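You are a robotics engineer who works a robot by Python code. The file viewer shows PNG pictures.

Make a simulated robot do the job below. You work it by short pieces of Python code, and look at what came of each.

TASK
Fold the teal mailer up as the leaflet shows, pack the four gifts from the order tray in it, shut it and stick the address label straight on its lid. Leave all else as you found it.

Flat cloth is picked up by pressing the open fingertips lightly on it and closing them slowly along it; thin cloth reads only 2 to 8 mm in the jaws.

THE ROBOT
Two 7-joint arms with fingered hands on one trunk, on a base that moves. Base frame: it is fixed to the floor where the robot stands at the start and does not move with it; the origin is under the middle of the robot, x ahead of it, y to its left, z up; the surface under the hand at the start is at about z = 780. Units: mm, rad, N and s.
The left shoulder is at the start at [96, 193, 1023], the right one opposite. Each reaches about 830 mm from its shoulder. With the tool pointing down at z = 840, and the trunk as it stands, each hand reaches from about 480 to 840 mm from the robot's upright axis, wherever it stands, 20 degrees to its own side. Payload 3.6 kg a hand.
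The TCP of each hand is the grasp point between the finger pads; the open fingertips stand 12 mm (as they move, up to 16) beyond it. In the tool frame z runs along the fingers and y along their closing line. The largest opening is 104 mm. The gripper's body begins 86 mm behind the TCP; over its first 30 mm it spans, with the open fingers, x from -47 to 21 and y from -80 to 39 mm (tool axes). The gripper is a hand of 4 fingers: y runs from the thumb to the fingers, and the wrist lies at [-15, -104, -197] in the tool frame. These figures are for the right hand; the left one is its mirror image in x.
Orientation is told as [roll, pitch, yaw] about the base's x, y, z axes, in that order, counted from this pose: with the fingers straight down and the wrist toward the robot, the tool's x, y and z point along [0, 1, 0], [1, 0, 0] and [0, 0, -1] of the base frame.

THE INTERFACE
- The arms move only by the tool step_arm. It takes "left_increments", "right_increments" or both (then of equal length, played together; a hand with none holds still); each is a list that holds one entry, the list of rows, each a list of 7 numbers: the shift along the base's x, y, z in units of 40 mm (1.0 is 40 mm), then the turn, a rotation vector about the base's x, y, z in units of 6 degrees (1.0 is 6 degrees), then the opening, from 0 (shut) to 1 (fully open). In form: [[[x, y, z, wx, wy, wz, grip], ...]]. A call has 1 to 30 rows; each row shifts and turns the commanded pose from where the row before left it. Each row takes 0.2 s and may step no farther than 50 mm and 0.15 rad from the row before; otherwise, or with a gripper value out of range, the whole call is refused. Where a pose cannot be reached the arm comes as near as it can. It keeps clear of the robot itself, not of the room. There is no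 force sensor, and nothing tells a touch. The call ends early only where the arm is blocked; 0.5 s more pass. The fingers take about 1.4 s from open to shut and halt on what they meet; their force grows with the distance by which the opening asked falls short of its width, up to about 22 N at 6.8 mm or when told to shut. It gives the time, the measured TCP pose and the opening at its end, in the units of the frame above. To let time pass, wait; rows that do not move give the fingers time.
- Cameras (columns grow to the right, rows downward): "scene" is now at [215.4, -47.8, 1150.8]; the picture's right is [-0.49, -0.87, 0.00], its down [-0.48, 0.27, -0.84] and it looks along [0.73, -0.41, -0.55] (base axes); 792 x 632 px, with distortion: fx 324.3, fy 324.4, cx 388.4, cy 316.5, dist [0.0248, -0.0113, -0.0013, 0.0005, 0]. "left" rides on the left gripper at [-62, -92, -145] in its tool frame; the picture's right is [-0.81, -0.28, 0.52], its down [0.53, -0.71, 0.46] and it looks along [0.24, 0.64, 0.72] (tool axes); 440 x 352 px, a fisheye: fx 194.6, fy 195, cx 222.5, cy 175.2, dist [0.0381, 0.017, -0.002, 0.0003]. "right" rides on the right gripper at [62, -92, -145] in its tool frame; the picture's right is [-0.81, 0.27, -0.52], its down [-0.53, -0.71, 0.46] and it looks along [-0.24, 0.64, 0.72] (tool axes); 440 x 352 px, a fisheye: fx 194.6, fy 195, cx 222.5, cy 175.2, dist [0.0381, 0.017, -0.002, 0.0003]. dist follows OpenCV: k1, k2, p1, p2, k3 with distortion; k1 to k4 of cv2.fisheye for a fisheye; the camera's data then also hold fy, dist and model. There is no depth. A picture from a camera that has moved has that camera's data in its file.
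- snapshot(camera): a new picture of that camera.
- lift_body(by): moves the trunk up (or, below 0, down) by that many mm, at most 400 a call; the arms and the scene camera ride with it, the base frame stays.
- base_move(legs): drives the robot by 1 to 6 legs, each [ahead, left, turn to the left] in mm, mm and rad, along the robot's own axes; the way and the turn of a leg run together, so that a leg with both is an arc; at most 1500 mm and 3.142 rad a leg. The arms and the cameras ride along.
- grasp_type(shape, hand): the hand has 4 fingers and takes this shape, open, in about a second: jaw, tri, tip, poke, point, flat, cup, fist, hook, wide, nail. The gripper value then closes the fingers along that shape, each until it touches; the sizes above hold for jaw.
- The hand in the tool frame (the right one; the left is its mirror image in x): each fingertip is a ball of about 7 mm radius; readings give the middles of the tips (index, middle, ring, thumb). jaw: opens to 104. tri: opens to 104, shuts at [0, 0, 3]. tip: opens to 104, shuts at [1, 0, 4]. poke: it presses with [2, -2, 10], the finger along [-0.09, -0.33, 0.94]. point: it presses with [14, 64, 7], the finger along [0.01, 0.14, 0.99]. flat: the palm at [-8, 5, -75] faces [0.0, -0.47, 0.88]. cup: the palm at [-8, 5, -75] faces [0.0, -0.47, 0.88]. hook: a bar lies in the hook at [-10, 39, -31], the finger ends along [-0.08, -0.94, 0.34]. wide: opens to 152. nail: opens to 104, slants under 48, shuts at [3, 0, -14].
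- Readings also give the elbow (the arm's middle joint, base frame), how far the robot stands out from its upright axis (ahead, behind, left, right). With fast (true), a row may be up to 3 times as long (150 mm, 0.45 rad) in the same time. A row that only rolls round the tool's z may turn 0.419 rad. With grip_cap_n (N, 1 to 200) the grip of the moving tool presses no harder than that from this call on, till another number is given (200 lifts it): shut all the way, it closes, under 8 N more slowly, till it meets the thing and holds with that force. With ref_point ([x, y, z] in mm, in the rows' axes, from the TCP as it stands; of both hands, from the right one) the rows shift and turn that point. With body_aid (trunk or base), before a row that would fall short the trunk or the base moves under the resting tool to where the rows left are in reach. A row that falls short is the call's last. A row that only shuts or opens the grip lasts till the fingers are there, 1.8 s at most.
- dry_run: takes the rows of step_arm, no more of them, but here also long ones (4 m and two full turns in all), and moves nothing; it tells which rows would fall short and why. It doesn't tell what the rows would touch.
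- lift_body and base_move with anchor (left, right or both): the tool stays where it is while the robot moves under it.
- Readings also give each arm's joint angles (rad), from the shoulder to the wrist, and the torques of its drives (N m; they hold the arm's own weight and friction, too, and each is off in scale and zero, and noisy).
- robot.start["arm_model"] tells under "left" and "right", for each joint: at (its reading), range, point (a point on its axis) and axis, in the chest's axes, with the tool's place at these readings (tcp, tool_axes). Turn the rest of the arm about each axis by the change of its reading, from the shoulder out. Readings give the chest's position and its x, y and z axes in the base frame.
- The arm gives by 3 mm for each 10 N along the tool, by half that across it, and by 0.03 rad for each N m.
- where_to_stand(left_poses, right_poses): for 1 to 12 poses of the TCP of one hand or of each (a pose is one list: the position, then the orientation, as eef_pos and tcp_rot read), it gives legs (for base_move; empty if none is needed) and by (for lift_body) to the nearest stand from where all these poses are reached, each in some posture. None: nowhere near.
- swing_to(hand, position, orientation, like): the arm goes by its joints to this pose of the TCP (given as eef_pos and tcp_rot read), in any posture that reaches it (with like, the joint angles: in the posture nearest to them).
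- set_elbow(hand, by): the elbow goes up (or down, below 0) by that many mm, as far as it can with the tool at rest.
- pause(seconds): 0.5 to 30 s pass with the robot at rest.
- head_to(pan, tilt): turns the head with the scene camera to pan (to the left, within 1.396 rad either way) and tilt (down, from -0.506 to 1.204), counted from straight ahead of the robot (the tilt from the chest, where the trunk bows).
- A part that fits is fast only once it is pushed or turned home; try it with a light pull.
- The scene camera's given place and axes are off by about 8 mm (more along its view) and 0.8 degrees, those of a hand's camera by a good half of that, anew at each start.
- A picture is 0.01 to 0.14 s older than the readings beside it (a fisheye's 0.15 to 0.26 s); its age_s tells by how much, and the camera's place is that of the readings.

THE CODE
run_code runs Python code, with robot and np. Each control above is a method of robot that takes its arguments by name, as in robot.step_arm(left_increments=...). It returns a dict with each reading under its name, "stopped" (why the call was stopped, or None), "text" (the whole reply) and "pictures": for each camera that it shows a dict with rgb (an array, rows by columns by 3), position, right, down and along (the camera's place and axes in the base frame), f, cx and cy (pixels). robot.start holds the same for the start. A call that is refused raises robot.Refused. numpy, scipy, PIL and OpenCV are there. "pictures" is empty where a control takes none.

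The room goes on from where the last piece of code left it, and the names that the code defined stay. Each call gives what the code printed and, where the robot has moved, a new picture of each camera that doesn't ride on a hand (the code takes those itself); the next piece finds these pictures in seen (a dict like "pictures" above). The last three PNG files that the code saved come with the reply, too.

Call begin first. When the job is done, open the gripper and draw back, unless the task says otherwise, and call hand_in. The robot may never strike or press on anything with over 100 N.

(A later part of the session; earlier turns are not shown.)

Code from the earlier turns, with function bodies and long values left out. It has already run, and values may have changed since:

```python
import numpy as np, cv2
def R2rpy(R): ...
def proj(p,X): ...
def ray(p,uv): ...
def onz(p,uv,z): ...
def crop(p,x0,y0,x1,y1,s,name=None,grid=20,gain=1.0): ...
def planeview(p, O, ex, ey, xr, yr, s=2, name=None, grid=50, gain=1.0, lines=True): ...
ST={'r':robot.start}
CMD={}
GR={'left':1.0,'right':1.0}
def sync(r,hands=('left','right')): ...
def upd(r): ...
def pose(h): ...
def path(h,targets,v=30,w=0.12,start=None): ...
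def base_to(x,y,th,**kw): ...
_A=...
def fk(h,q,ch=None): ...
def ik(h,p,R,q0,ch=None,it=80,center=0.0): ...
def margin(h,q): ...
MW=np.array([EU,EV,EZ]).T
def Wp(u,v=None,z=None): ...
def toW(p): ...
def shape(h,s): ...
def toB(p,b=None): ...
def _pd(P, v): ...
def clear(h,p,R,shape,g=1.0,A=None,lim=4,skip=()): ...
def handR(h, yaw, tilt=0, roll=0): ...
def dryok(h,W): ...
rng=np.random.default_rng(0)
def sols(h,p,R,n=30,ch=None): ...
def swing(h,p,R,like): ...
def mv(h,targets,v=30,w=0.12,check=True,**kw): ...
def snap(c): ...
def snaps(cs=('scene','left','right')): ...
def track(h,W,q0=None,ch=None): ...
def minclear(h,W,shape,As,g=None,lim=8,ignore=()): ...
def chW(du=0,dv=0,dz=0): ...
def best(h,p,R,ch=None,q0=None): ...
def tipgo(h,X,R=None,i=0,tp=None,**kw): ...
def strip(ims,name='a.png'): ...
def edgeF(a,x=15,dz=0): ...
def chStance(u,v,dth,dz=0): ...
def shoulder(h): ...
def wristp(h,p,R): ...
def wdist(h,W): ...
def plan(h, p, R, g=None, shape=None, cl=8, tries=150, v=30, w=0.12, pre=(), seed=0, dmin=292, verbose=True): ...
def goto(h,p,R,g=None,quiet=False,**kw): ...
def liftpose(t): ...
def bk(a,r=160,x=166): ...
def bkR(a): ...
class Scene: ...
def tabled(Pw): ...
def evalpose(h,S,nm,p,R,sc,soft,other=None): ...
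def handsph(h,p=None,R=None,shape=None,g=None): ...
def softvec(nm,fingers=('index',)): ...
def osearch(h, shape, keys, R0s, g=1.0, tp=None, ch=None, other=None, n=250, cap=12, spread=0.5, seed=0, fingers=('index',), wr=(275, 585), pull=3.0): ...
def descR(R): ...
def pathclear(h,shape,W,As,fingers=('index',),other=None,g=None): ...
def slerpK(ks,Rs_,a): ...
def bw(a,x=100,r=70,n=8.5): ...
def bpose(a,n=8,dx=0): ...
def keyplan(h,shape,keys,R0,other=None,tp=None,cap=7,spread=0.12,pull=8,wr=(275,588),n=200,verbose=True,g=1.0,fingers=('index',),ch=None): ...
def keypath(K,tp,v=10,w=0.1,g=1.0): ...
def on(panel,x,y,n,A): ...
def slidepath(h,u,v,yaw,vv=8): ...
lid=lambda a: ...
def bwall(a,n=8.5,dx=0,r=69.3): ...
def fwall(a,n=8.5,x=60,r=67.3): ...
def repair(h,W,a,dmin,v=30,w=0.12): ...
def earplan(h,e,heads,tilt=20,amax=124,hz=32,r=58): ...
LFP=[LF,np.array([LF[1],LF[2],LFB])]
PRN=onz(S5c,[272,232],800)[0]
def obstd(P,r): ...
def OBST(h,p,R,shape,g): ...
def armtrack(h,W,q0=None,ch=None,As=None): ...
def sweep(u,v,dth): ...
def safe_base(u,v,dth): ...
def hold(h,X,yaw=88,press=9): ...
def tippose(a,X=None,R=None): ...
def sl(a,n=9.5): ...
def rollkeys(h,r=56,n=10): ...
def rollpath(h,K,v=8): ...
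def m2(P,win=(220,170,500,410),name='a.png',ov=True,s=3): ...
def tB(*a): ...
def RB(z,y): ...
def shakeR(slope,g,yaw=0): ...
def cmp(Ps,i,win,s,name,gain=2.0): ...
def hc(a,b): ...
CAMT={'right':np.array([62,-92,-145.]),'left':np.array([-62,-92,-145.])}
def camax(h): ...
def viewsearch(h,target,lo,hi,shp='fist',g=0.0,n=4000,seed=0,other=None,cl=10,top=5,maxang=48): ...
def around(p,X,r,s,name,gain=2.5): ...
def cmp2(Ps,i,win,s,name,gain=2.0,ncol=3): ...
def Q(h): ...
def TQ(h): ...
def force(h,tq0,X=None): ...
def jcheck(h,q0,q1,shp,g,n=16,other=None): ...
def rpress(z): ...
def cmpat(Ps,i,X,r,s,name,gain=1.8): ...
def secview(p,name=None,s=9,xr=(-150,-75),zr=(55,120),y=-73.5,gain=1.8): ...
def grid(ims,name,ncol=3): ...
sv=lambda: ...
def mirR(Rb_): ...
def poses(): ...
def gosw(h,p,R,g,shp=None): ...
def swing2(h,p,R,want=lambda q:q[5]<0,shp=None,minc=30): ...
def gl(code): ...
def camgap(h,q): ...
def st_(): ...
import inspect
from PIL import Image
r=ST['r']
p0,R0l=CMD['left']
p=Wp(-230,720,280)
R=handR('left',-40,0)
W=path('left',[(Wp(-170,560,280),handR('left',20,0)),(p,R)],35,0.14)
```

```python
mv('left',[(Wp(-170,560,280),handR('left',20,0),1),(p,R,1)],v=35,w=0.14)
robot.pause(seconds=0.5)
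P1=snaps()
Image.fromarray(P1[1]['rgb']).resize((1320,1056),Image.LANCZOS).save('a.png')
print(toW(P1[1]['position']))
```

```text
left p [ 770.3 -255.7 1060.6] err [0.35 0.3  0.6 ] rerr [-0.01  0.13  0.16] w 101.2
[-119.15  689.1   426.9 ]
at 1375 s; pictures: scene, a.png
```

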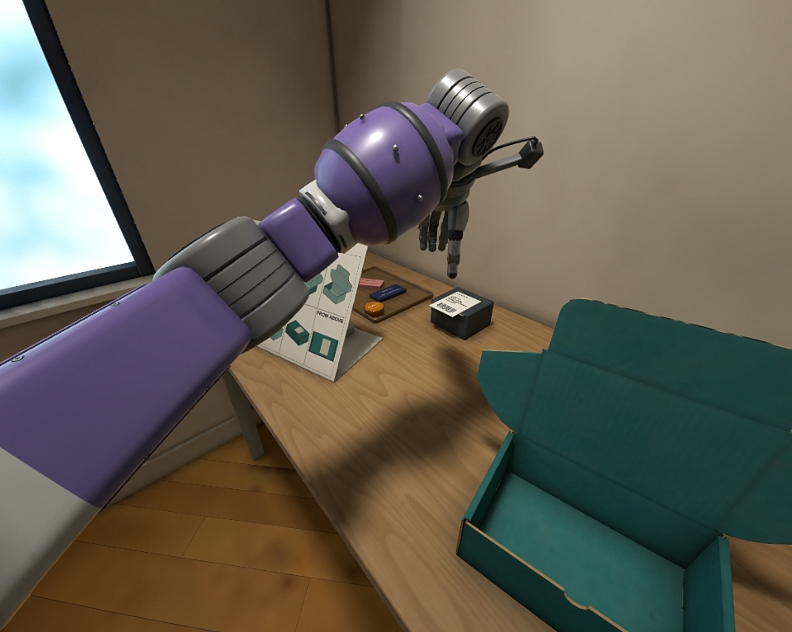

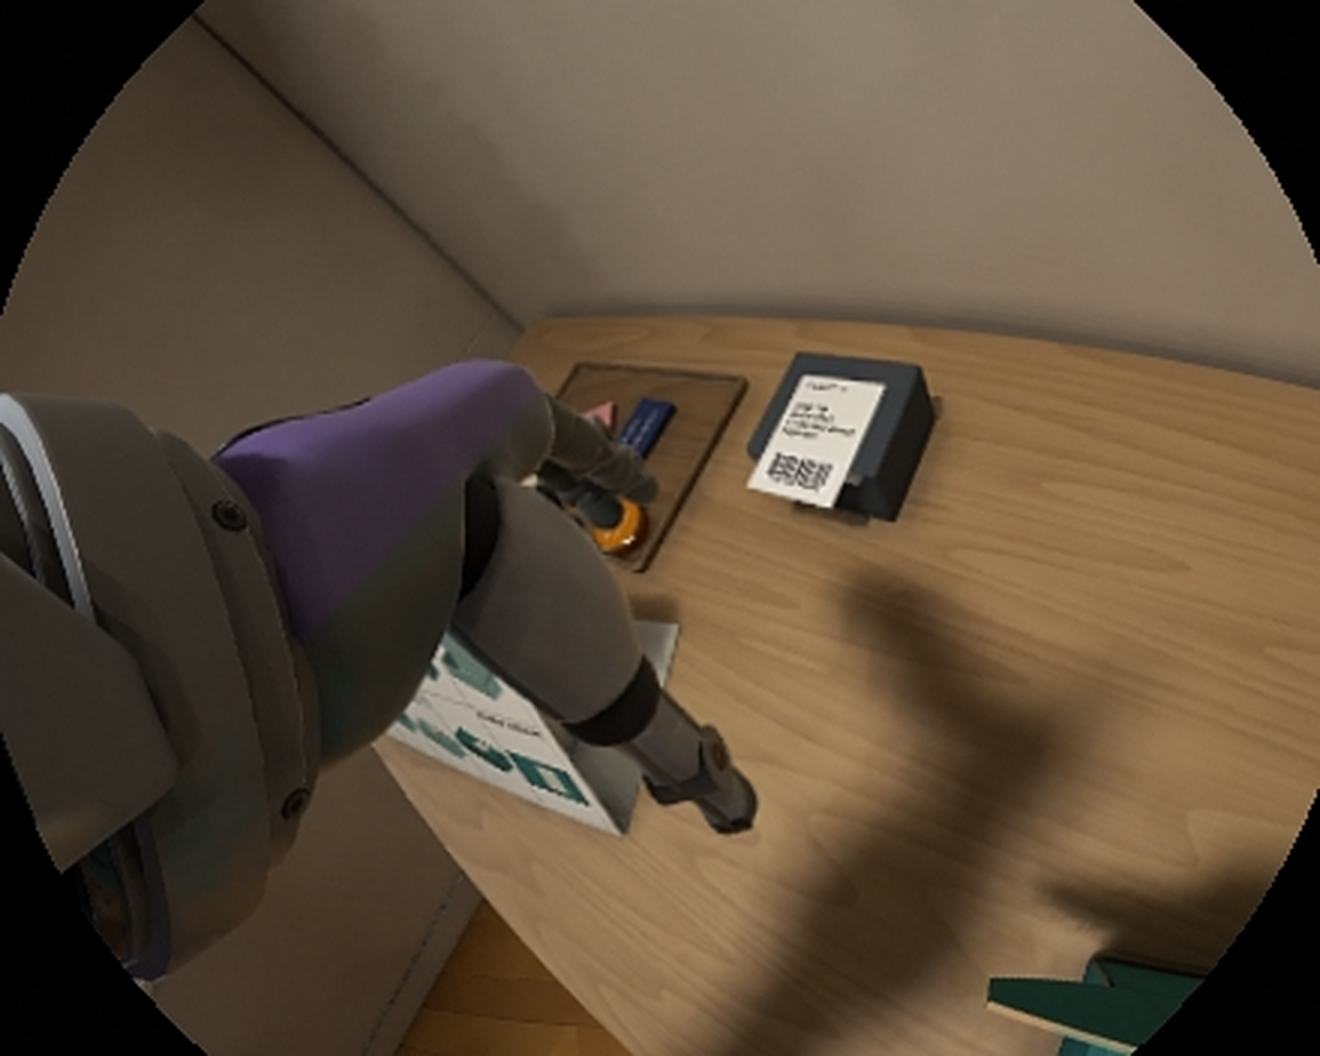

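```python
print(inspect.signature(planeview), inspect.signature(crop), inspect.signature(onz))
crop(P1[0],330,240,510,360,8,'a.png',gain=1.4)
for uv in [(374,308),(387,293),(371,284),(433,294),(376,322),(375,267)]:
    print(uv, toW(onz(P1[0],uv,790)).round())
```

```text
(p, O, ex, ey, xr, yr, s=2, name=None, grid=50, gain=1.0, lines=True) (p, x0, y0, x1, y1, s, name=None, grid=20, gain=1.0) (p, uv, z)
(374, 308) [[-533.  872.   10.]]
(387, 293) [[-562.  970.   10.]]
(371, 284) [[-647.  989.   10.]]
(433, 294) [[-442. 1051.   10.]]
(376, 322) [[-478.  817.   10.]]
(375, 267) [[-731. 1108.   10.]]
at 1375 s; pictures: a.png
```

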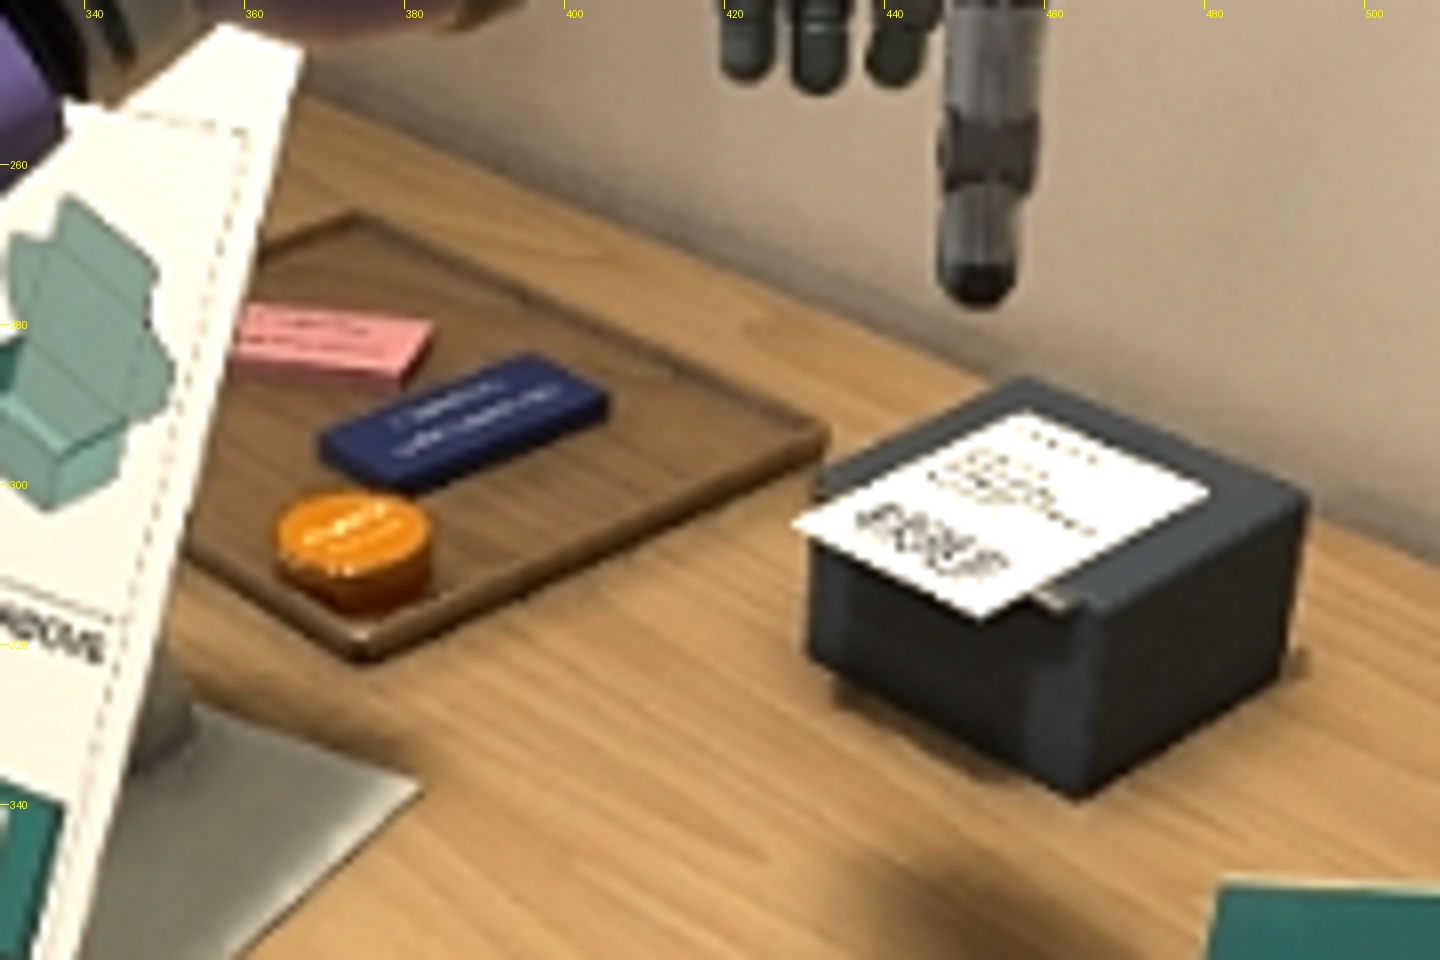

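```python
def legs2W(res):
    bx,by,bt=ST['r']['robot x, y, heading']; x=np.array([bx,by]); t=bt
    for a,l,dt in res:
        if abs(dt)<1e-6 or (abs(a)<1e-6 and abs(l)<1e-6):
            x=x+np.array([[np.cos(t),-np.sin(t)],[np.sin(t),np.cos(t)]])@[a,l]
        else:
            for k in range(100):
                tt=t+dt*(k+.5)/100; x=x+np.array([[np.cos(tt),-np.sin(tt)],[np.sin(tt),np.cos(tt)]])@[a,l]/100
        t+=dt
    w=toW(np.array([*x,780])); return w[:2].round(), round(t+0.213,2), 'edge dist', round((359-0.172*w[0]-w[1])/np.hypot(1,0.172))
for h in ('left','right'):
  for tgt in [(-520,850,20),(-560,965,20),(-650,985,20),(-650,1060,20),(-300,1040,20),(-300,1100,20)]:
    R=handR(h,0,0); pose_=[float(x) for x in Wp(*tgt)]+[float(x) for x in R2rpy(R)]
    try:
        r=robot.where_to_stand(**{h+'_poses':[pose_]})
        print(h,tgt,{k:v for k,v in r.items() if k in('legs','by')}, legs2W(r['legs']) if r.get('legs') is not None else r['text'][:200])
    except Exception as e: print(h,tgt,e)
```

```text
left (-520, 850, 20) {'legs': [[300.0, 150.0, 0.0]], 'by': 0.0} (array([-97., 336.]), 0.22, 'edge dist', 40)
left (-560, 965, 20) {'legs': [[375.0, 150.0, 0.0], [0.0, 0.0, -0.262]], 'by': 0.0} (array([-113.,  409.]), -0.04, 'edge dist', -30)
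left (-650, 985, 20) {'legs': [[450.0, 375.0, 0.0]], 'by': 0.0} (array([-349.,  433.]), 0.22, 'edge dist', -14)
left (-650, 1060, 20) {'legs': [[450.0, 300.0, 0.0], [0.0, 0.0, -0.262]], 'by': 0.0} (array([-276.,  449.]), -0.04, 'edge dist', -42)
left (-300, 1040, 20) {'legs': [[375.0, 150.0, 0.0], [0.0, 0.0, -0.262]], 'by': 0.0} (array([-113.,  409.]), -0.04, 'edge dist', -30)
left (-300, 1100, 20) {'legs': [[375.0, 75.0, 0.0], [0.0, 0.0, -0.524]], 'by': 0.0} (array([-40., 425.]), -0.31, 'edge dist', -58)
right (-520, 850, 20) {'legs': [[300.0, 375.0, 0.0]], 'by': -100.0} (array([-317.,  287.]), 0.22, 'edge dist', 125)
right (-560, 965, 20) {'legs': [[450.0, 450.0, 0.0]], 'by': 0.0} (array([-422.,  417.]), 0.22, 'edge dist', 15)
right (-650, 985, 20) {'legs': [[450.0, 450.0, 0.0], [0.0, 0.0, 0.262]], 'by': 0.0} (array([-422.,  417.]), 0.48, 'edge dist', 15)
right (-650, 1060, 20) {'legs': [[525.0, 525.0, 0.0]], 'by': 0.0} (array([-512.,  474.]), 0.22, 'edge dist', -26)
right (-300, 1040, 20) {'legs': [[375.0, 375.0, 0.0]], 'by': -100.0} (array([-333.,  360.]), 0.22, 'edge dist', 56)
right (-300, 1100, 20) {'legs': [[450.0, 375.0, 0.0]], 'by': 0.0} (array([-349.,  433.]), 0.22, 'edge dist', -14)
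at 1375 s; pictures: scene
```

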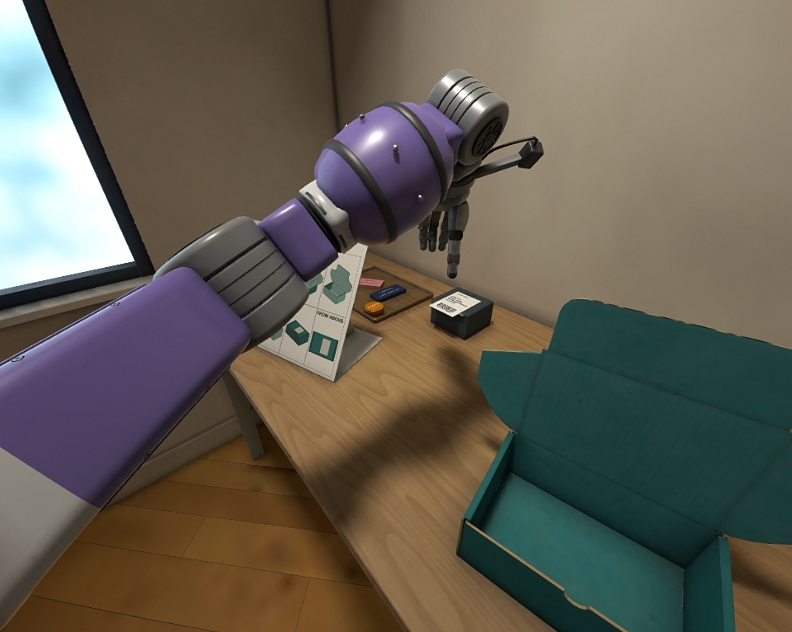

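```python
T=toB(Wp(115,100,-80)); print(T)
o=viewsearch('right',T,(480,-520,150),(750,-200,420),shp='jaw',g=0.6,maxang=30,top=8)
for x in o: print(x[3:], toW(x[1]).round(), descR(x[2]), best('right',x[1],x[2]))
print(Q('right'))
```

```text
[  29.93 -446.5   -80.  ]
(array([ 529., -408.,  177.]), 562, 26, 0.39) [435. 157. 136.] z[-0.69 -0.36 -0.63] y[-0.68  0.05  0.73] ((np.float64(0.0), array([-0.1 ,  2.03, -1.31,  1.89,  0.08,  1.61, -0.11]), array([551.96, 328.72, 441.97])), 0.39)
(array([ 514., -449.,  228.]), 574, 26, 0.5) [476.  65. 101.] z[-0.92  0.22 -0.31] y[ 0.28 -0.15 -0.95] ((np.float64(0.0), array([-0.05,  1.8 , -2.07,  1.92,  0.9 ,  1.26,  2.15]), array([582.15, 274.63, 402.01])), 0.5)
(array([ 522., -253.,  213.]), 604, 18, 0.26) [488. 223.  97.] z[-0.9  -0.44 -0.05] y[-0.14  0.37 -0.92] ((np.float64(0.0), array([ 1.54,  2.16, -2.04,  1.72,  2.6 , -1.38, -0.02]), array([580.03, 120.16, 425.35])), 0.26)
(array([ 530., -216.,  188.]), 613, 16, 0.3) [463. 239. 156.] z[-0.99  0.07 -0.13] y[ 0.03 -0.76 -0.65] ((np.float64(0.0), array([ 1.39,  2.26, -1.75,  1.91, -0.64,  1.63, -1.62]), array([565.85, 116.37, 467.32])), 0.3)
(array([ 587., -403.,  177.]), 615, 22, 0.49) [537.  86.  76.] z[-0.99 -0.17  0.01] y[-0.04  0.18 -0.98] ((np.float64(0.0), array([-0.48,  1.66, -1.42,  1.38,  0.57,  1.52,  2.18]), array([588.35, 264.39, 351.73])), 0.49)
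(array([ 547., -458.,  270.]), 625, 21, 0.33) [513. 172. 151.] z[-0.36 -0.11 -0.93] y[-0.89  0.33  0.31] ((np.float64(0.0), array([ 0.3 ,  2.24, -1.86,  1.88,  0.36,  1.51, -0.09]), array([532.4 , 281.62, 523.32])), 0.33)
(array([ 554., -409.,  258.]), 625, 23, 0.59) [552. 119. 100.] z[-0.56 -0.67 -0.49] y[-0.51  0.74 -0.44] ((np.float64(0.0), array([-0.23,  1.96, -1.55,  1.61,  0.52,  1.42,  0.98]), array([561.  , 321.66, 422.  ])), 0.59)
(array([ 530., -425.,  305.]), 631, 22, 0.42) [512. 151. 154.] z[-0.68 -0.47 -0.57] y[-0.44  0.88 -0.2 ] ((np.float64(0.0), array([ 0.03,  2.08, -1.8 ,  1.77,  0.55,  1.59,  0.84]), array([549.83, 309.74, 471.3 ])), 0.42)
[ 0.57  1.24  0.13  2.1   2.01 -1.32 -0.87]
at 1375 s; pictures: none, as the robot has not moved
```

```python
for tgt,yaw,tilt in [((450,280,170),100,25),((470,250,170),110,30),((480,300,150),100,40)]:
    p=Wp(*tgt); R=handR('right',yaw,tilt)
    W=path('right',[(p,R)],35,0.14); a=armtrack('right',W); print(a, camgap('right',a['q']), dryok('right',W)[:200])
```

```text
{'err': 0.0, 'margin': 0.07, 'q6': 1.94, 'forearm': (172, 2, 'table'), 'leaflet': 757, 'q': array([-0.68,  0.73,  1.34,  2.02,  2.43, -1.94, -1.62])} -30 every row is in reach
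{'err': 0.0, 'margin': 0.02, 'q6': 1.99, 'forearm': (173, 2, 'table'), 'leaflet': 756, 'q': array([-0.98,  0.81,  1.34,  1.93,  2.51, -1.99, -1.95])} -7 every row is in reach
{'err': 0.0, 'margin': 0.02, 'q6': 1.99, 'forearm': (166, 2, 'table'), 'leaflet': 760, 'q': array([-0.74,  0.9 ,  1.13,  1.67,  2.6 , -1.99, -1.88])} -13 every row is in reach
at 1375 s; pictures: scene
```

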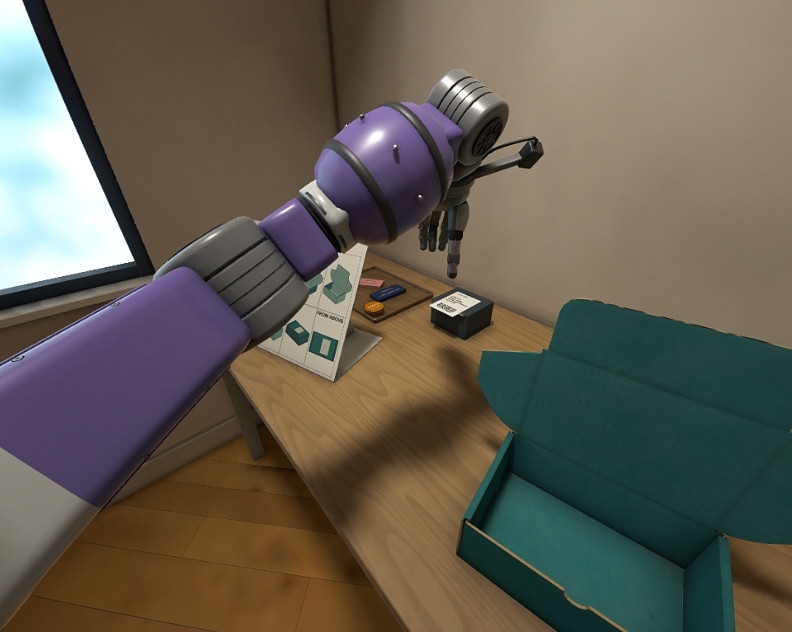

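```python
h='right'; C=camax(h); q0=Q(h); rg=_A[h]['rg']; out=[]
Tw=Wp(115,120,-50)
for k in range(30000):
    q=q0+rng.normal(0,0.6,7)
    if margin(h,q)<0.25: continue
    p,R,Pj=fk(h,q)[:3]; c=p+R@CAMT[h]; d=C@(R.T@(Tw-c)); dist=np.linalg.norm(d); d/=dist
    ang=np.degrees(np.arccos(d[2]))
    if ang>35 or d[0]>-0.05: continue
    w=toW(p); cw=toW(c)
    if w[2]<100 or w[0]<400 or cw[0]<450 or cw[2]<100 or cw[2]>330 or w[1]>430: continue
    if camgap(h,q)<10: continue
    out.append((np.linalg.norm(q-q0),q,w.round(),cw.round(),round(ang),round(dist)))
out.sort(key=lambda x:x[0])
for x in out[:8]: print(np.round(x[0],2),x[1].round(2),x[2:],descR(fk(h,x[1])[1]))
```

```text
at 1375 s; pictures: none, as the robot has not moved
```

```python
def lookq(h,Tw,cond,sig=0.9,n=40000,maxang=45):
    C=camax(h); q0=Q(h); out=[]; s=1 if h=='right' else -1
    for k in range(n):
        q=q0+rng.normal(0,sig,7)
        if margin(h,q)<0.2: continue
        p,R,Pj=fk(h,q)[:3]; c=p+R@CAMT[h]; d=C@(R.T@(Tw-c)); dist=np.linalg.norm(d); d/=dist
        ang=np.degrees(np.arccos(d[2]))
        if ang>maxang or s*d[0]>0.0: continue
        w=toW(p); cw=toW(c)
        if not cond(w,cw): continue
        if camgap(h,q)<10: continue
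        out.append((np.linalg.norm(q-q0),q,w.round(),cw.round(),round(ang),round(dist)))
    out.sort(key=lambda x:x[0]); return out
out=lookq('right',Wp(115,120,-50),lambda w,c:w[2]>80 and w[0]>380 and c[0]>430 and c[2]<400 and w[1]<430)
for x in out[:8]: print(np.round(x[0],2),x[1].round(2),x[2:],descR(fk('right',x[1])[1]))
```

```text
1.11 [ 0.25  1.79 -0.51  1.9   2.05 -1.7  -0.39] (array([502., 273., 112.]), array([456., 407., 227.]), 45, 521) z[ 0.36 -0.93 -0.03] y[-0.58 -0.2  -0.79]
1.55 [ 0.5   2.27 -0.9   2.08  2.33 -1.03 -0.61] (array([508., 302., 124.]), array([475., 365., 293.]), 45, 551) z[ 0.18 -0.84 -0.51] y[-0.51  0.36 -0.78]
1.79 [ 0.73  2.2  -1.12  2.13  2.46 -1.   -1.49] (array([483., 292.,  93.]), array([528., 307., 269.]), 30, 551) z[ 0.19 -0.53 -0.83] y[-0.95  0.11 -0.28]
2.35 [ 1.05  2.2  -1.38  1.63  2.42 -1.46  0.43] (array([572., 294., 166.]), array([622., 412., 296.]), 36, 679) z[-0.79 -0.51 -0.34] y[ 0.33  0.11 -0.94]
2.58 [ 1.74  2.29 -1.84  2.09  2.28 -1.37 -0.42] (array([444., 230., 114.]), array([513., 282., 275.]), 23, 536) z[-0.46 -0.76 -0.47] y[-0.53  0.65 -0.55]
2.77 [ 1.16  2.11 -2.3   2.08  2.57 -1.06 -0.36] (array([386.,  58., 112.]), array([497., 179., 192.]), 25, 453) z[-0.79 -0.58  0.17] y[-0.33  0.17 -0.93]
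at 1375 s; pictures: none, as the robot has not moved
```

```python
q=out[2][1]; p,R=fk('right',q)[:2]
print(jcheck('right',Q('right'),q,'jaw',0.6,other=handsph('left')))
print([camgap('right',Q('right')+(q-Q('right'))*t) for t in np.linspace(0,1,8)])
qR_prev=Q('right').copy(); CMDR_prev=CMD['right']
swing('right',p,R,q)
robot.pause(seconds=0.5)
pb=snap('right')
Image.fromarray(pb['rgb']).resize((1320,1056),Image.LANCZOS).save('a.png')
```

```text
[([191.0, -51.0, 168.0], 40, 405, 151), ([193.0, -62.0, 156.0], 40, 416, 140), ([198.0, -73.0, 143.0], 40, 427, 129), ([205.0, -84.0, 131.0], 40, 440, 118), ([215.0, -97.0, 120.0], 40, 455, 108), ([226.0, -109.0, 110.0], 40, 472, 98), ([240.0, -122.0, 101.0], 40, 491, 87), ([256.0, -136.0, 93.0], 40, 510, 77), ([272.0, -150.0, 87.0], 40, 525, 69), ([290.0, -165.0, 83.0], 40, 542, 62), ([309.0, -180.0, 80.0], 40, 560, 58), ([328.0, -195.0, 79.0], 40, 579, 55), ([347.0, -211.0, 80.0], 40, 599, 54), ([366.0, -228.0, 83.0], 40, 620, 55), ([385.0, -245.0, 87.0], 40, 641, 57), ([403.0, -263.0, 93.0], 40, 662, 61)]
[10, 11, 13, 16, 19, 23, 27, 32]
right p [ 201.2 -862.8  872.9] err [ 0.37 -0.25  0.35] rerr [ 0.01 -0.28  0.29] w 63.2
[ 0.79  2.17 -1.15  2.12  2.41 -1.02 -1.46] [555.08 225.95 508.2 ]
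at 1379 s; pictures: scene, a.png
```

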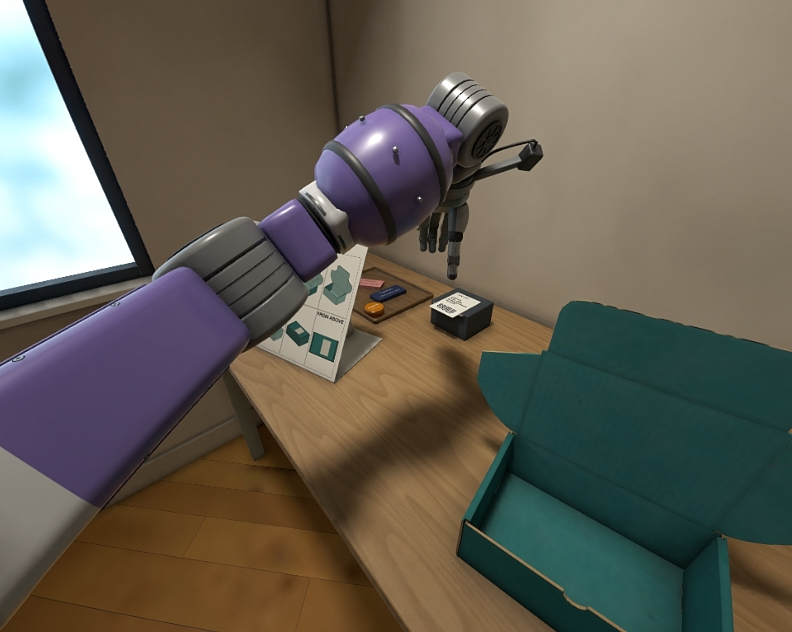

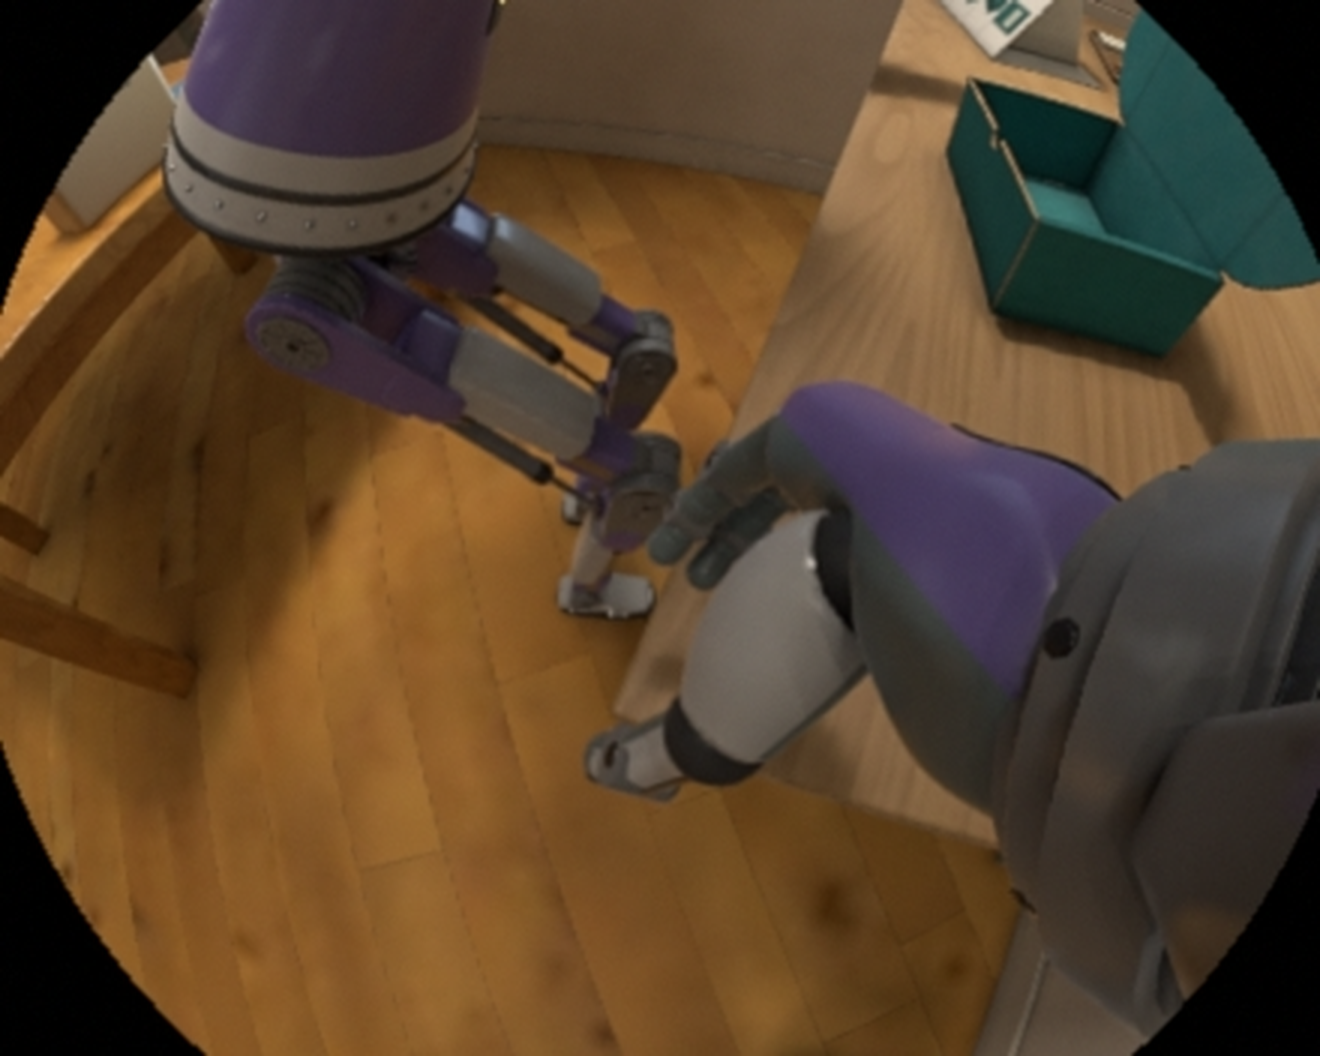

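```python
bx,by,bt=ST['r']['robot x, y, heading']
def robpt(p,uv,lat):
    o=np.array(p['position']); d=np.array(ray(p,uv)).reshape(-1,3)[0] if not isinstance(ray(p,uv),tuple) else None
    n=np.array([-np.sin(bt),np.cos(bt),0]); a=np.array([np.cos(bt),np.sin(bt),0]); O=np.array([bx,by,0])+lat*n
    t=(O-o)@n/(d@n); X=o+t*d; return round((X-O)@a),lat,round(X[2])
for nm,uv,lat in [('waist front',(475,160),0),('waist back',(168,170),0),('chest front',(490,20),0),('hip',(292,345),-130),('knee c',(640,508),-130),('knee front',(682,470),-100),('knee L front',(675,350),100),('toe',(655,598),-100),('heel',(560,598),-100),('thigh top',(520,355),-100),('thigh top L',(470,205),100)]:
    print(nm, robpt(pb,np.array(uv)/3,lat))
for nm,uv in [('tbl edge',(870,85)),('tbl edge',(735,430)),('tbl corner',(615,712)),('tbl right',(990,845))]:
    print(nm,toW(onz(pb,np.array(uv)/3,780)).round())
for nm,uv in [('other table leg',(190,690)),('wall',(490,140)),('wall',(810,190))]:
    print(nm,toW(onz(pb,np.array(uv)/3,0)).round())
```

```text
waist front (-15, 0, 817)
waist back (-304, 0, 884)
chest front (24, 0, 932)
hip (-176, -130, 753)
knee c (96, -130, 430)
knee front (148, -100, 464)
knee L front (147, 100, 455)
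toe (94, -100, 7)
heel (-85, -100, 24)
thigh top (6, -100, 675)
thigh top L (-68, 100, 712)
tbl edge [[-196.  402.    0.]]
tbl edge [[337. 303.   0.]]
tbl corner [[501. 271.   0.]]
tbl right [[539. 457.   0.]]
other table leg [[ 626. -799. -780.]]
wall [[-1475.  -810.  -780.]]
wall [[-1234.   411.  -780.]]
at 1379 s; pictures: none, as the robot has not moved
```

```python
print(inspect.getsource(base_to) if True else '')
def robR(ahead,left,z):
    bx,by,bt=ST['r']['robot x, y, heading']; return np.array([bx+ahead*np.cos(bt)-left*np.sin(bt),by+ahead*np.sin(bt)+left*np.cos(bt),780+z])
for q in [[0.3,0.9,-0.3,2.1,0.9,-0.6,0],[0.0,0.6,0,2.1,1.2,-0.3,0],[-0.3,0.5,0,1.9,1.2,-0.3,0],[0.6,1.3,0.2,2.1,1.6,-0.6,0],[-0.5,0.5,0,0.6,1.2,-0.3,0]]:
    p,R,Pj=fk('right',np.array(q))[:3]; print(q,toW(p).round(),toW(Pj[3]).round(),toW(Pj[5]).round(),descR(R),round(margin('right',np.array(q)),2))
print(_A['right']['rg'])
```

```text
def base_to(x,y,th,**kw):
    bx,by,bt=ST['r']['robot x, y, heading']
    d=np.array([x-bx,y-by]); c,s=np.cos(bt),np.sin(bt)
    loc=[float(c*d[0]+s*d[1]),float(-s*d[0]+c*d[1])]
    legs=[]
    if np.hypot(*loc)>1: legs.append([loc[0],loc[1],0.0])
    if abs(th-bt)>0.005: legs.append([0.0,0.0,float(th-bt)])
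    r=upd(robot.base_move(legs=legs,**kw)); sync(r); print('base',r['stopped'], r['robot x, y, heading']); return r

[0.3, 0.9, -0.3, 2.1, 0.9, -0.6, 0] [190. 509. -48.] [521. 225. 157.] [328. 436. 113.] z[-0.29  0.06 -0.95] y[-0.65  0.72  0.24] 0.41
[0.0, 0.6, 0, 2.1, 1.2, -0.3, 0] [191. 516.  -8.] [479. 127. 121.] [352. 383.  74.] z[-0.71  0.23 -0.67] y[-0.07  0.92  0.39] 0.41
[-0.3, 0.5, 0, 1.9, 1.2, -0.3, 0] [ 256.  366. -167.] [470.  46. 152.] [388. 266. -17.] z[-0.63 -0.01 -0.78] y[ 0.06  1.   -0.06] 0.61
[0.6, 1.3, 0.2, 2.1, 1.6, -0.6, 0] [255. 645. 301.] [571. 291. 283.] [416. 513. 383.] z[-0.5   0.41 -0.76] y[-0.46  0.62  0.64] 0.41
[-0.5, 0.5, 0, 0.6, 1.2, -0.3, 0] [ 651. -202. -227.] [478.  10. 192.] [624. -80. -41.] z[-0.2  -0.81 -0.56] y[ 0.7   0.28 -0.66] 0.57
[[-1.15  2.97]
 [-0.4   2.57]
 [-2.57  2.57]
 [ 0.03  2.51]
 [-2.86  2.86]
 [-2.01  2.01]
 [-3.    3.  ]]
at 1379 s; pictures: none, as the robot has not moved
```

```python
q=np.array([0.75,1.75,0.0,1.9,1.6,-0.7,-0.2]); p,R,Pj=fk('right',q)[:3]; print(toW(p).round(),toW(Pj[3]).round(),toW(Pj[5]).round(),descR(R),camgap('right',q))
jc=jcheck('right',Q('right'),q,'jaw',0.6,other=handsph('left')); print(jc)
assert min(x[1] for x in jc)>=30 and min(x[3] for x in jc)>40
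swing('right',p,R,q); qRpark=Q('right').copy()
pl=Wp(-170,600,400); Rl=handR('left',0,10)
W=path('left',[(pl,Rl)],35,0.14); a=armtrack('left',W); print(a,camgap('left',a['q']))
mv('left',[(pl,Rl,1)],v=35,w=0.14)
print(sweep(-330,310,-0.17))
```

```text
[392. 689. 325.] [580. 274. 419.] [456. 531. 469.] z[ 0.09  0.48 -0.87] y[-0.64  0.7   0.32] 68
[([403.0, -265.0, 93.0], 40, 663, 61), ([404.0, -236.0, 90.0], 40, 647, 58), ([404.0, -206.0, 89.0], 40, 631, 58), ([401.0, -175.0, 90.0], 40, 615, 60), ([397.0, -144.0, 94.0], 40, 600, 66), ([392.0, -112.0, 100.0], 40, 585, 74), ([385.0, -81.0, 110.0], 40, 571, 84), ([378.0, -50.0, 122.0], 40, 559, 99), ([369.0, -20.0, 137.0], 40, 541, 115), ([361.0, 9.0, 156.0], 40, 520, 135), ([352.0, 36.0, 177.0], 40, 500, 159), ([343.0, 61.0, 202.0], 40, 482, 186), ([336.0, 84.0, 229.0], 40, 466, 217), ([329.0, 104.0, 259.0], 40, 453, 245), ([324.0, 121.0, 291.0], 40, 445, 273), ([321.0, 136.0, 325.0], 40, 441, 303)]
right p [ 607.5 -856.1 1105.5] err [-0.76  1.09  0.89] rerr [-0.03  0.26  0.02] w 63.3
[ 0.76  1.74  0.02  1.9   1.61 -0.73 -0.21] [580.5  274.93 416.1 ]
{'err': 0.0, 'margin': 0.31, 'q6': 1.69, 'forearm': (186, 0, 'T'), 'leaflet': 286, 'q': array([ 2.3 ,  0.8 , -1.1 ,  1.76,  1.26, -1.54,  0.71])} 80
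left p [ 640.5 -286.8 1181.4] err [0.52 2.48 1.4 ] rerr [ 0.05 -0.33  0.01] w 101.2
{'left': (168, 45), 'right': (64, 270)}
at 1383 s; pictures: scene
```

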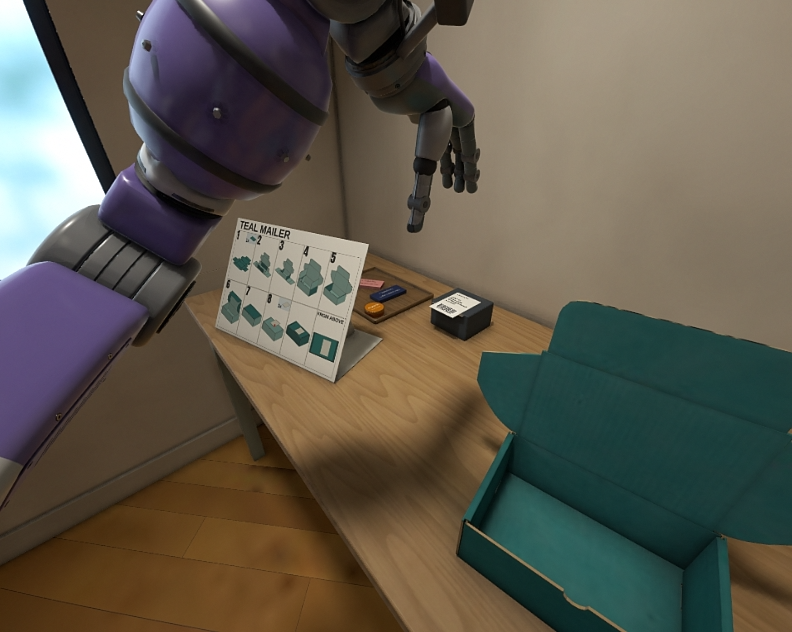

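```python
r=upd(robot.lift_body(by=60)); sync(r); print(r['chest position'],r['chest axes'],r['stands out'],toW(shoulder('left')))
print(toW(pose('left')[0]),toW(pose('right')[0]))
safe_base(-330,170,-0.17)
print(sweep(-310,290,-0.17))
```

```text
[112.3, -453.4, 1207.9] [[0.9031, 0.0088, -0.4294], [-0.0097, 1.0, 0.0001], [0.4293, 0.0041, 0.9031]] [648.0, 260.0, 414.0, 565.0] [-89.88  94.02 419.33]
[-172.01  598.98  460.5 ] [391.7  689.48 383.5 ]
sweep {'left': (210, 145), 'right': (51, 335)}
base None [252.3, -39.7, -0.378]
{'left': (342, 82), 'right': (58, 507)}
at 1390 s; pictures: scene
```

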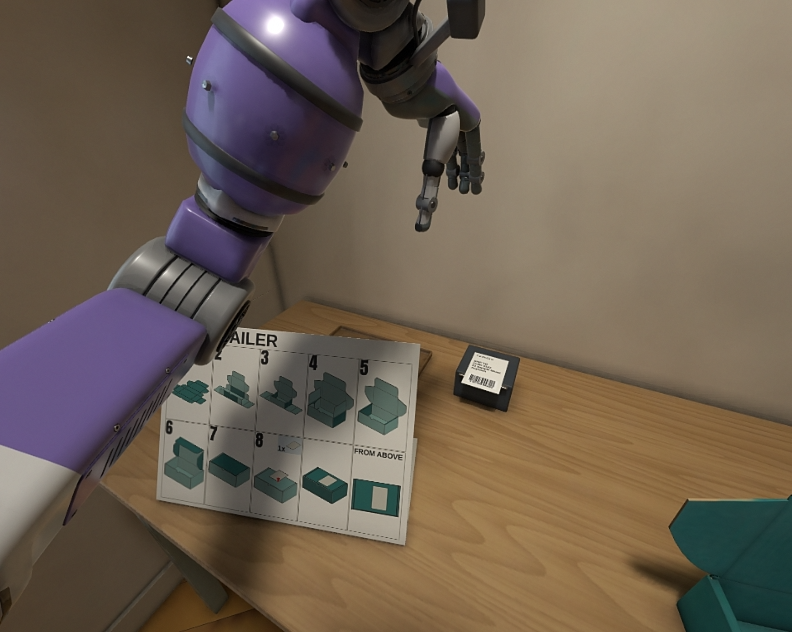

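```python
t0=ST['r']['clock']
safe_base(-310,290,-0.17); print(ST['r']['clock']-t0)
robot.pause(seconds=0.5)
P2=snaps()
print(toW(P2[1]['position']),toW(pose('left')[0]),toW(ST['r']['left_elbow']))
grid([Image.fromarray(P2[1]['rgb']).resize((880,704),Image.LANCZOS),Image.fromarray(P2[2]['rgb']).resize((880,704),Image.LANCZOS)],'a.png')
```

```text
sweep {'left': (342, 82), 'right': (58, 507)}
base None [369.2, -85.2, -0.388]
2.0
[-353.12  745.67  586.86] [-369.02  881.21  459.3 ] [-582.91  683.73  401.5 ]
at 1392 s; pictures: scene, a.png
```

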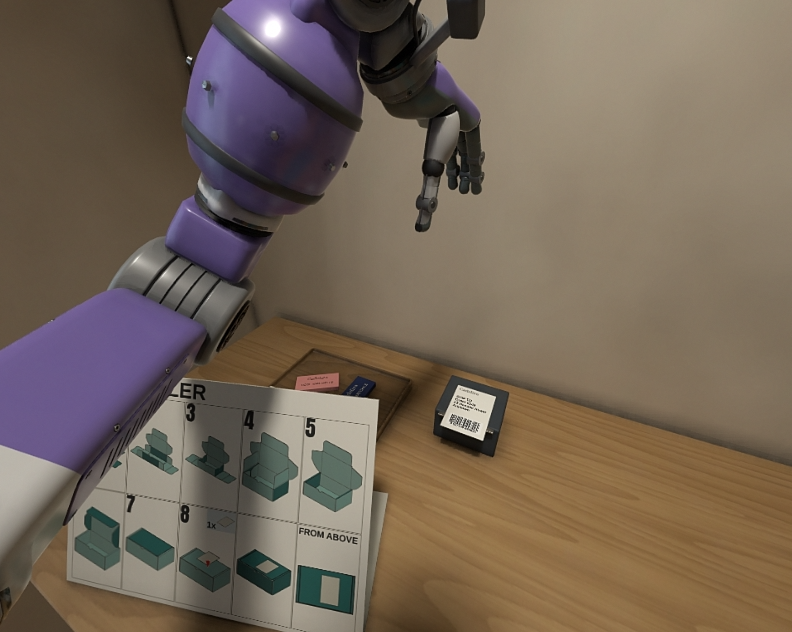

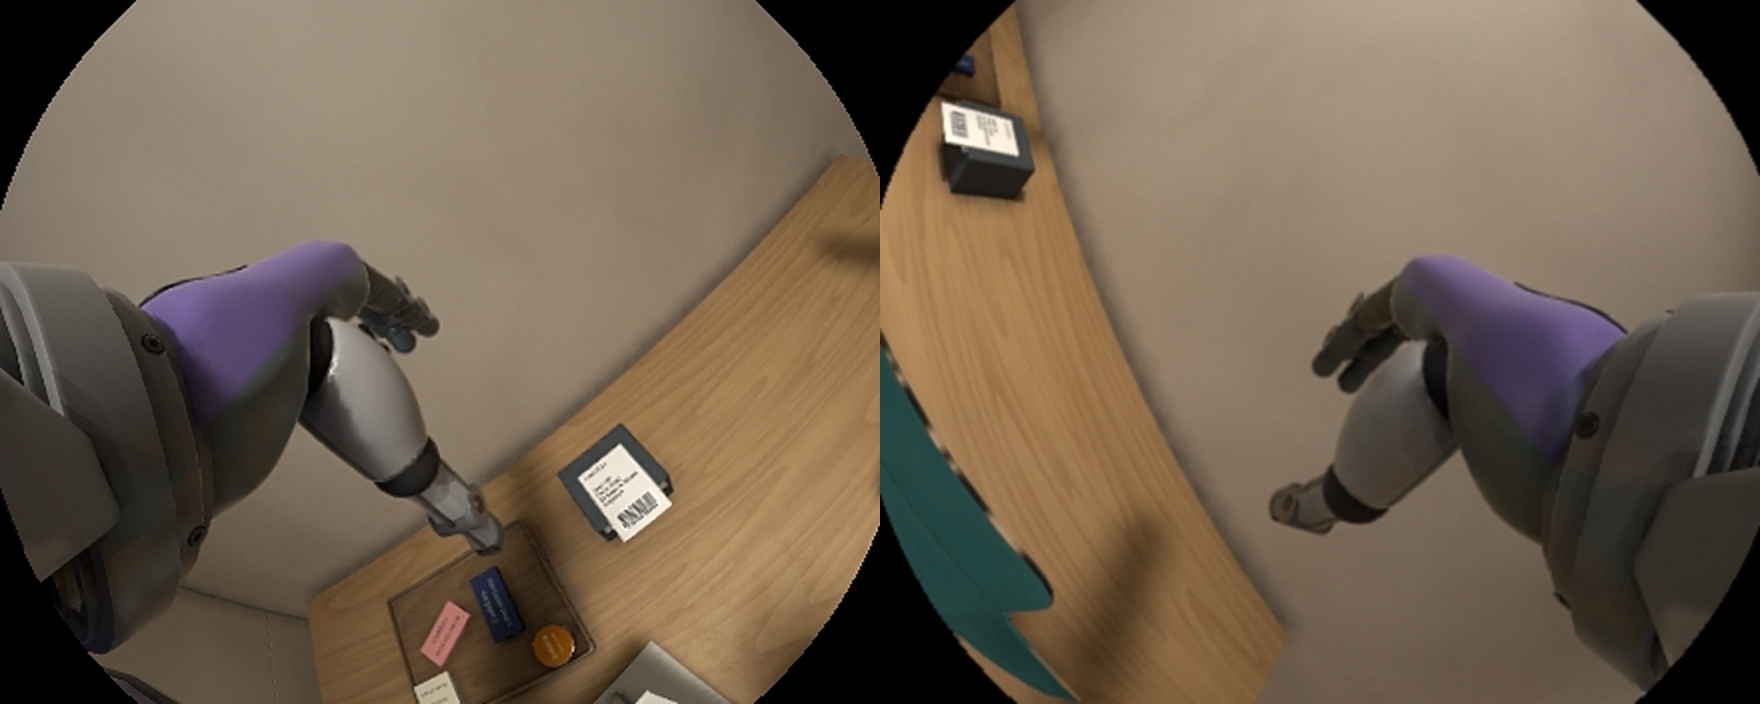

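```python
def armsph(h,q,ch=None):
    p,R,P=fk(h,q,ch=ch)[:3]
    S=[[*(P[5]+(P[3]-P[5])*t),rr] for t,rr in [(0,55),(0.12,52),(0.25,55),(0.33,66),(0.4,70),(0.48,69),(0.55,66),(0.65,56),(0.75,48),(0.87,50),(1,58)]]
    S+=[[*(P[3]+(P[1]-P[3])*t),rr] for t,rr in [(0.2,55),(0.4,55),(0.6,58),(0.8,60)]]
    return np.array(S)
def lfd(S):
    return float((np.minimum(_pd(S[:,:3],LFP[0]),_pd(S[:,:3],LFP[1]))-S[:,3]).min())
def atrack(h,W,q0=None,ch=None,shp='jaw'):
    q=Q(h) if q0 is None else np.array(q0); o=[]
    for w in W:
        q,e,er,P=ik(h,w[0],w[1],q,ch=ch,center=0.05,it=40)
        o.append((round(e+3*er,1),round(margin(h,q),2),round(lfd(armsph(h,q,ch))),round(lfd(handsph(h,w[0],w[1],shp,w[2] if len(w)>2 and w[2] is not None else GR[h]))),camgap(h,q)))
    o=np.array(o); return dict(err=o[:,0].max(),margin=o[:,1].min(),arm=o[:,2].min(),hand=o[:,3].min(),cam=o[:,4].min(),q=q.round(2),elbow=toW(P[3]).round())
for tgt,yaw,tilt in [((-560,850,350),0,-20),((-560,880,330),0,-20),((-600,900,330),10,-20),((-600,900,330),10,-30)]:
    p=Wp(*tgt); R=handR('left',yaw,tilt); W=path('left',[(p,R)],35,0.14); print(tgt,atrack('left',W), toW(p+R@CAMT['left']).round())
for nm,uv in [('TR',(378,399)),('BL',(67,579))]:
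    print(nm,uv,proj(P2[0],LFP[0][2] if nm=='TR' else LFP[0][0])[0])
```

```text
(-560, 850, 350) {'err': np.float64(0.0), 'margin': np.float64(0.21), 'arm': np.float64(107.0), 'hand': np.float64(119.0), 'cam': np.float64(69.0), 'q': array([ 2.22,  1.09, -1.36,  1.56,  1.48, -1.73,  0.65]), 'elbow': array([-717.,  594.,  459.])} [-497.  815.  518.]
(-560, 880, 330) {'err': np.float64(0.0), 'margin': np.float64(0.22), 'arm': np.float64(105.0), 'hand': np.float64(124.0), 'cam': np.float64(69.0), 'q': array([ 2.16,  1.02, -1.35,  1.44,  1.43, -1.68,  0.59]), 'elbow': array([-703.,  610.,  452.])} [-497.  845.  498.]
(-600, 900, 330) {'err': np.float64(0.0), 'margin': np.float64(0.23), 'arm': np.float64(105.0), 'hand': np.float64(145.0), 'cam': np.float64(55.0), 'q': array([ 2.14,  1.01, -1.32,  1.24,  1.45, -1.64,  0.24]), 'elbow': array([-700.,  613.,  451.])} [-544.  854.  498.]
(-600, 900, 330) {'err': np.float64(0.0), 'margin': np.float64(0.22), 'arm': np.float64(108.0), 'hand': np.float64(154.0), 'cam': np.float64(46.0), 'q': array([ 2.22,  0.86, -1.46,  0.98,  1.51, -1.75,  0.14]), 'elbow': array([-665.,  638.,  469.])} [-540.  884.  502.]
TR (378, 399) [379.36 399.72]
BL (67, 579) [ 69.2  577.82]
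at 1392 s; pictures: none, as the robot has not moved
```

```python
mv('left',[(Wp(-640,860,300),handR('left',10,-28),1)],v=30,w=0.12)
robot.pause(seconds=0.5); G1=snap('left'); print(toW(ST['r']['left_elbow']), lfd(armsph('left',Q('left'))))
def topv(p,z,ur,vr,s,name,gain=1.0,grid_=20):
    return planeview(p,Wp(0,0,z),Wp(1,0,0)-Wp(0,0,0),Wp(0,1,0)-Wp(0,0,0),ur,vr,s,name,grid_,gain)
Image.fromarray(G1['rgb']).resize((1320,1056),Image.LANCZOS).save('a.png')
topv(G1,15,(-820,-400),(780,1120),3,'b.png',1.3)
```

```text
left p [ 993.5  114.3 1082.4] err [ 0.04 -0.84  2.4 ] rerr [-0.09  0.18 -0.13] w 101.2
[-704.78  610.51  393.9 ] 106.01059705625522
at 1396 s; pictures: scene, a.png, b.png
```

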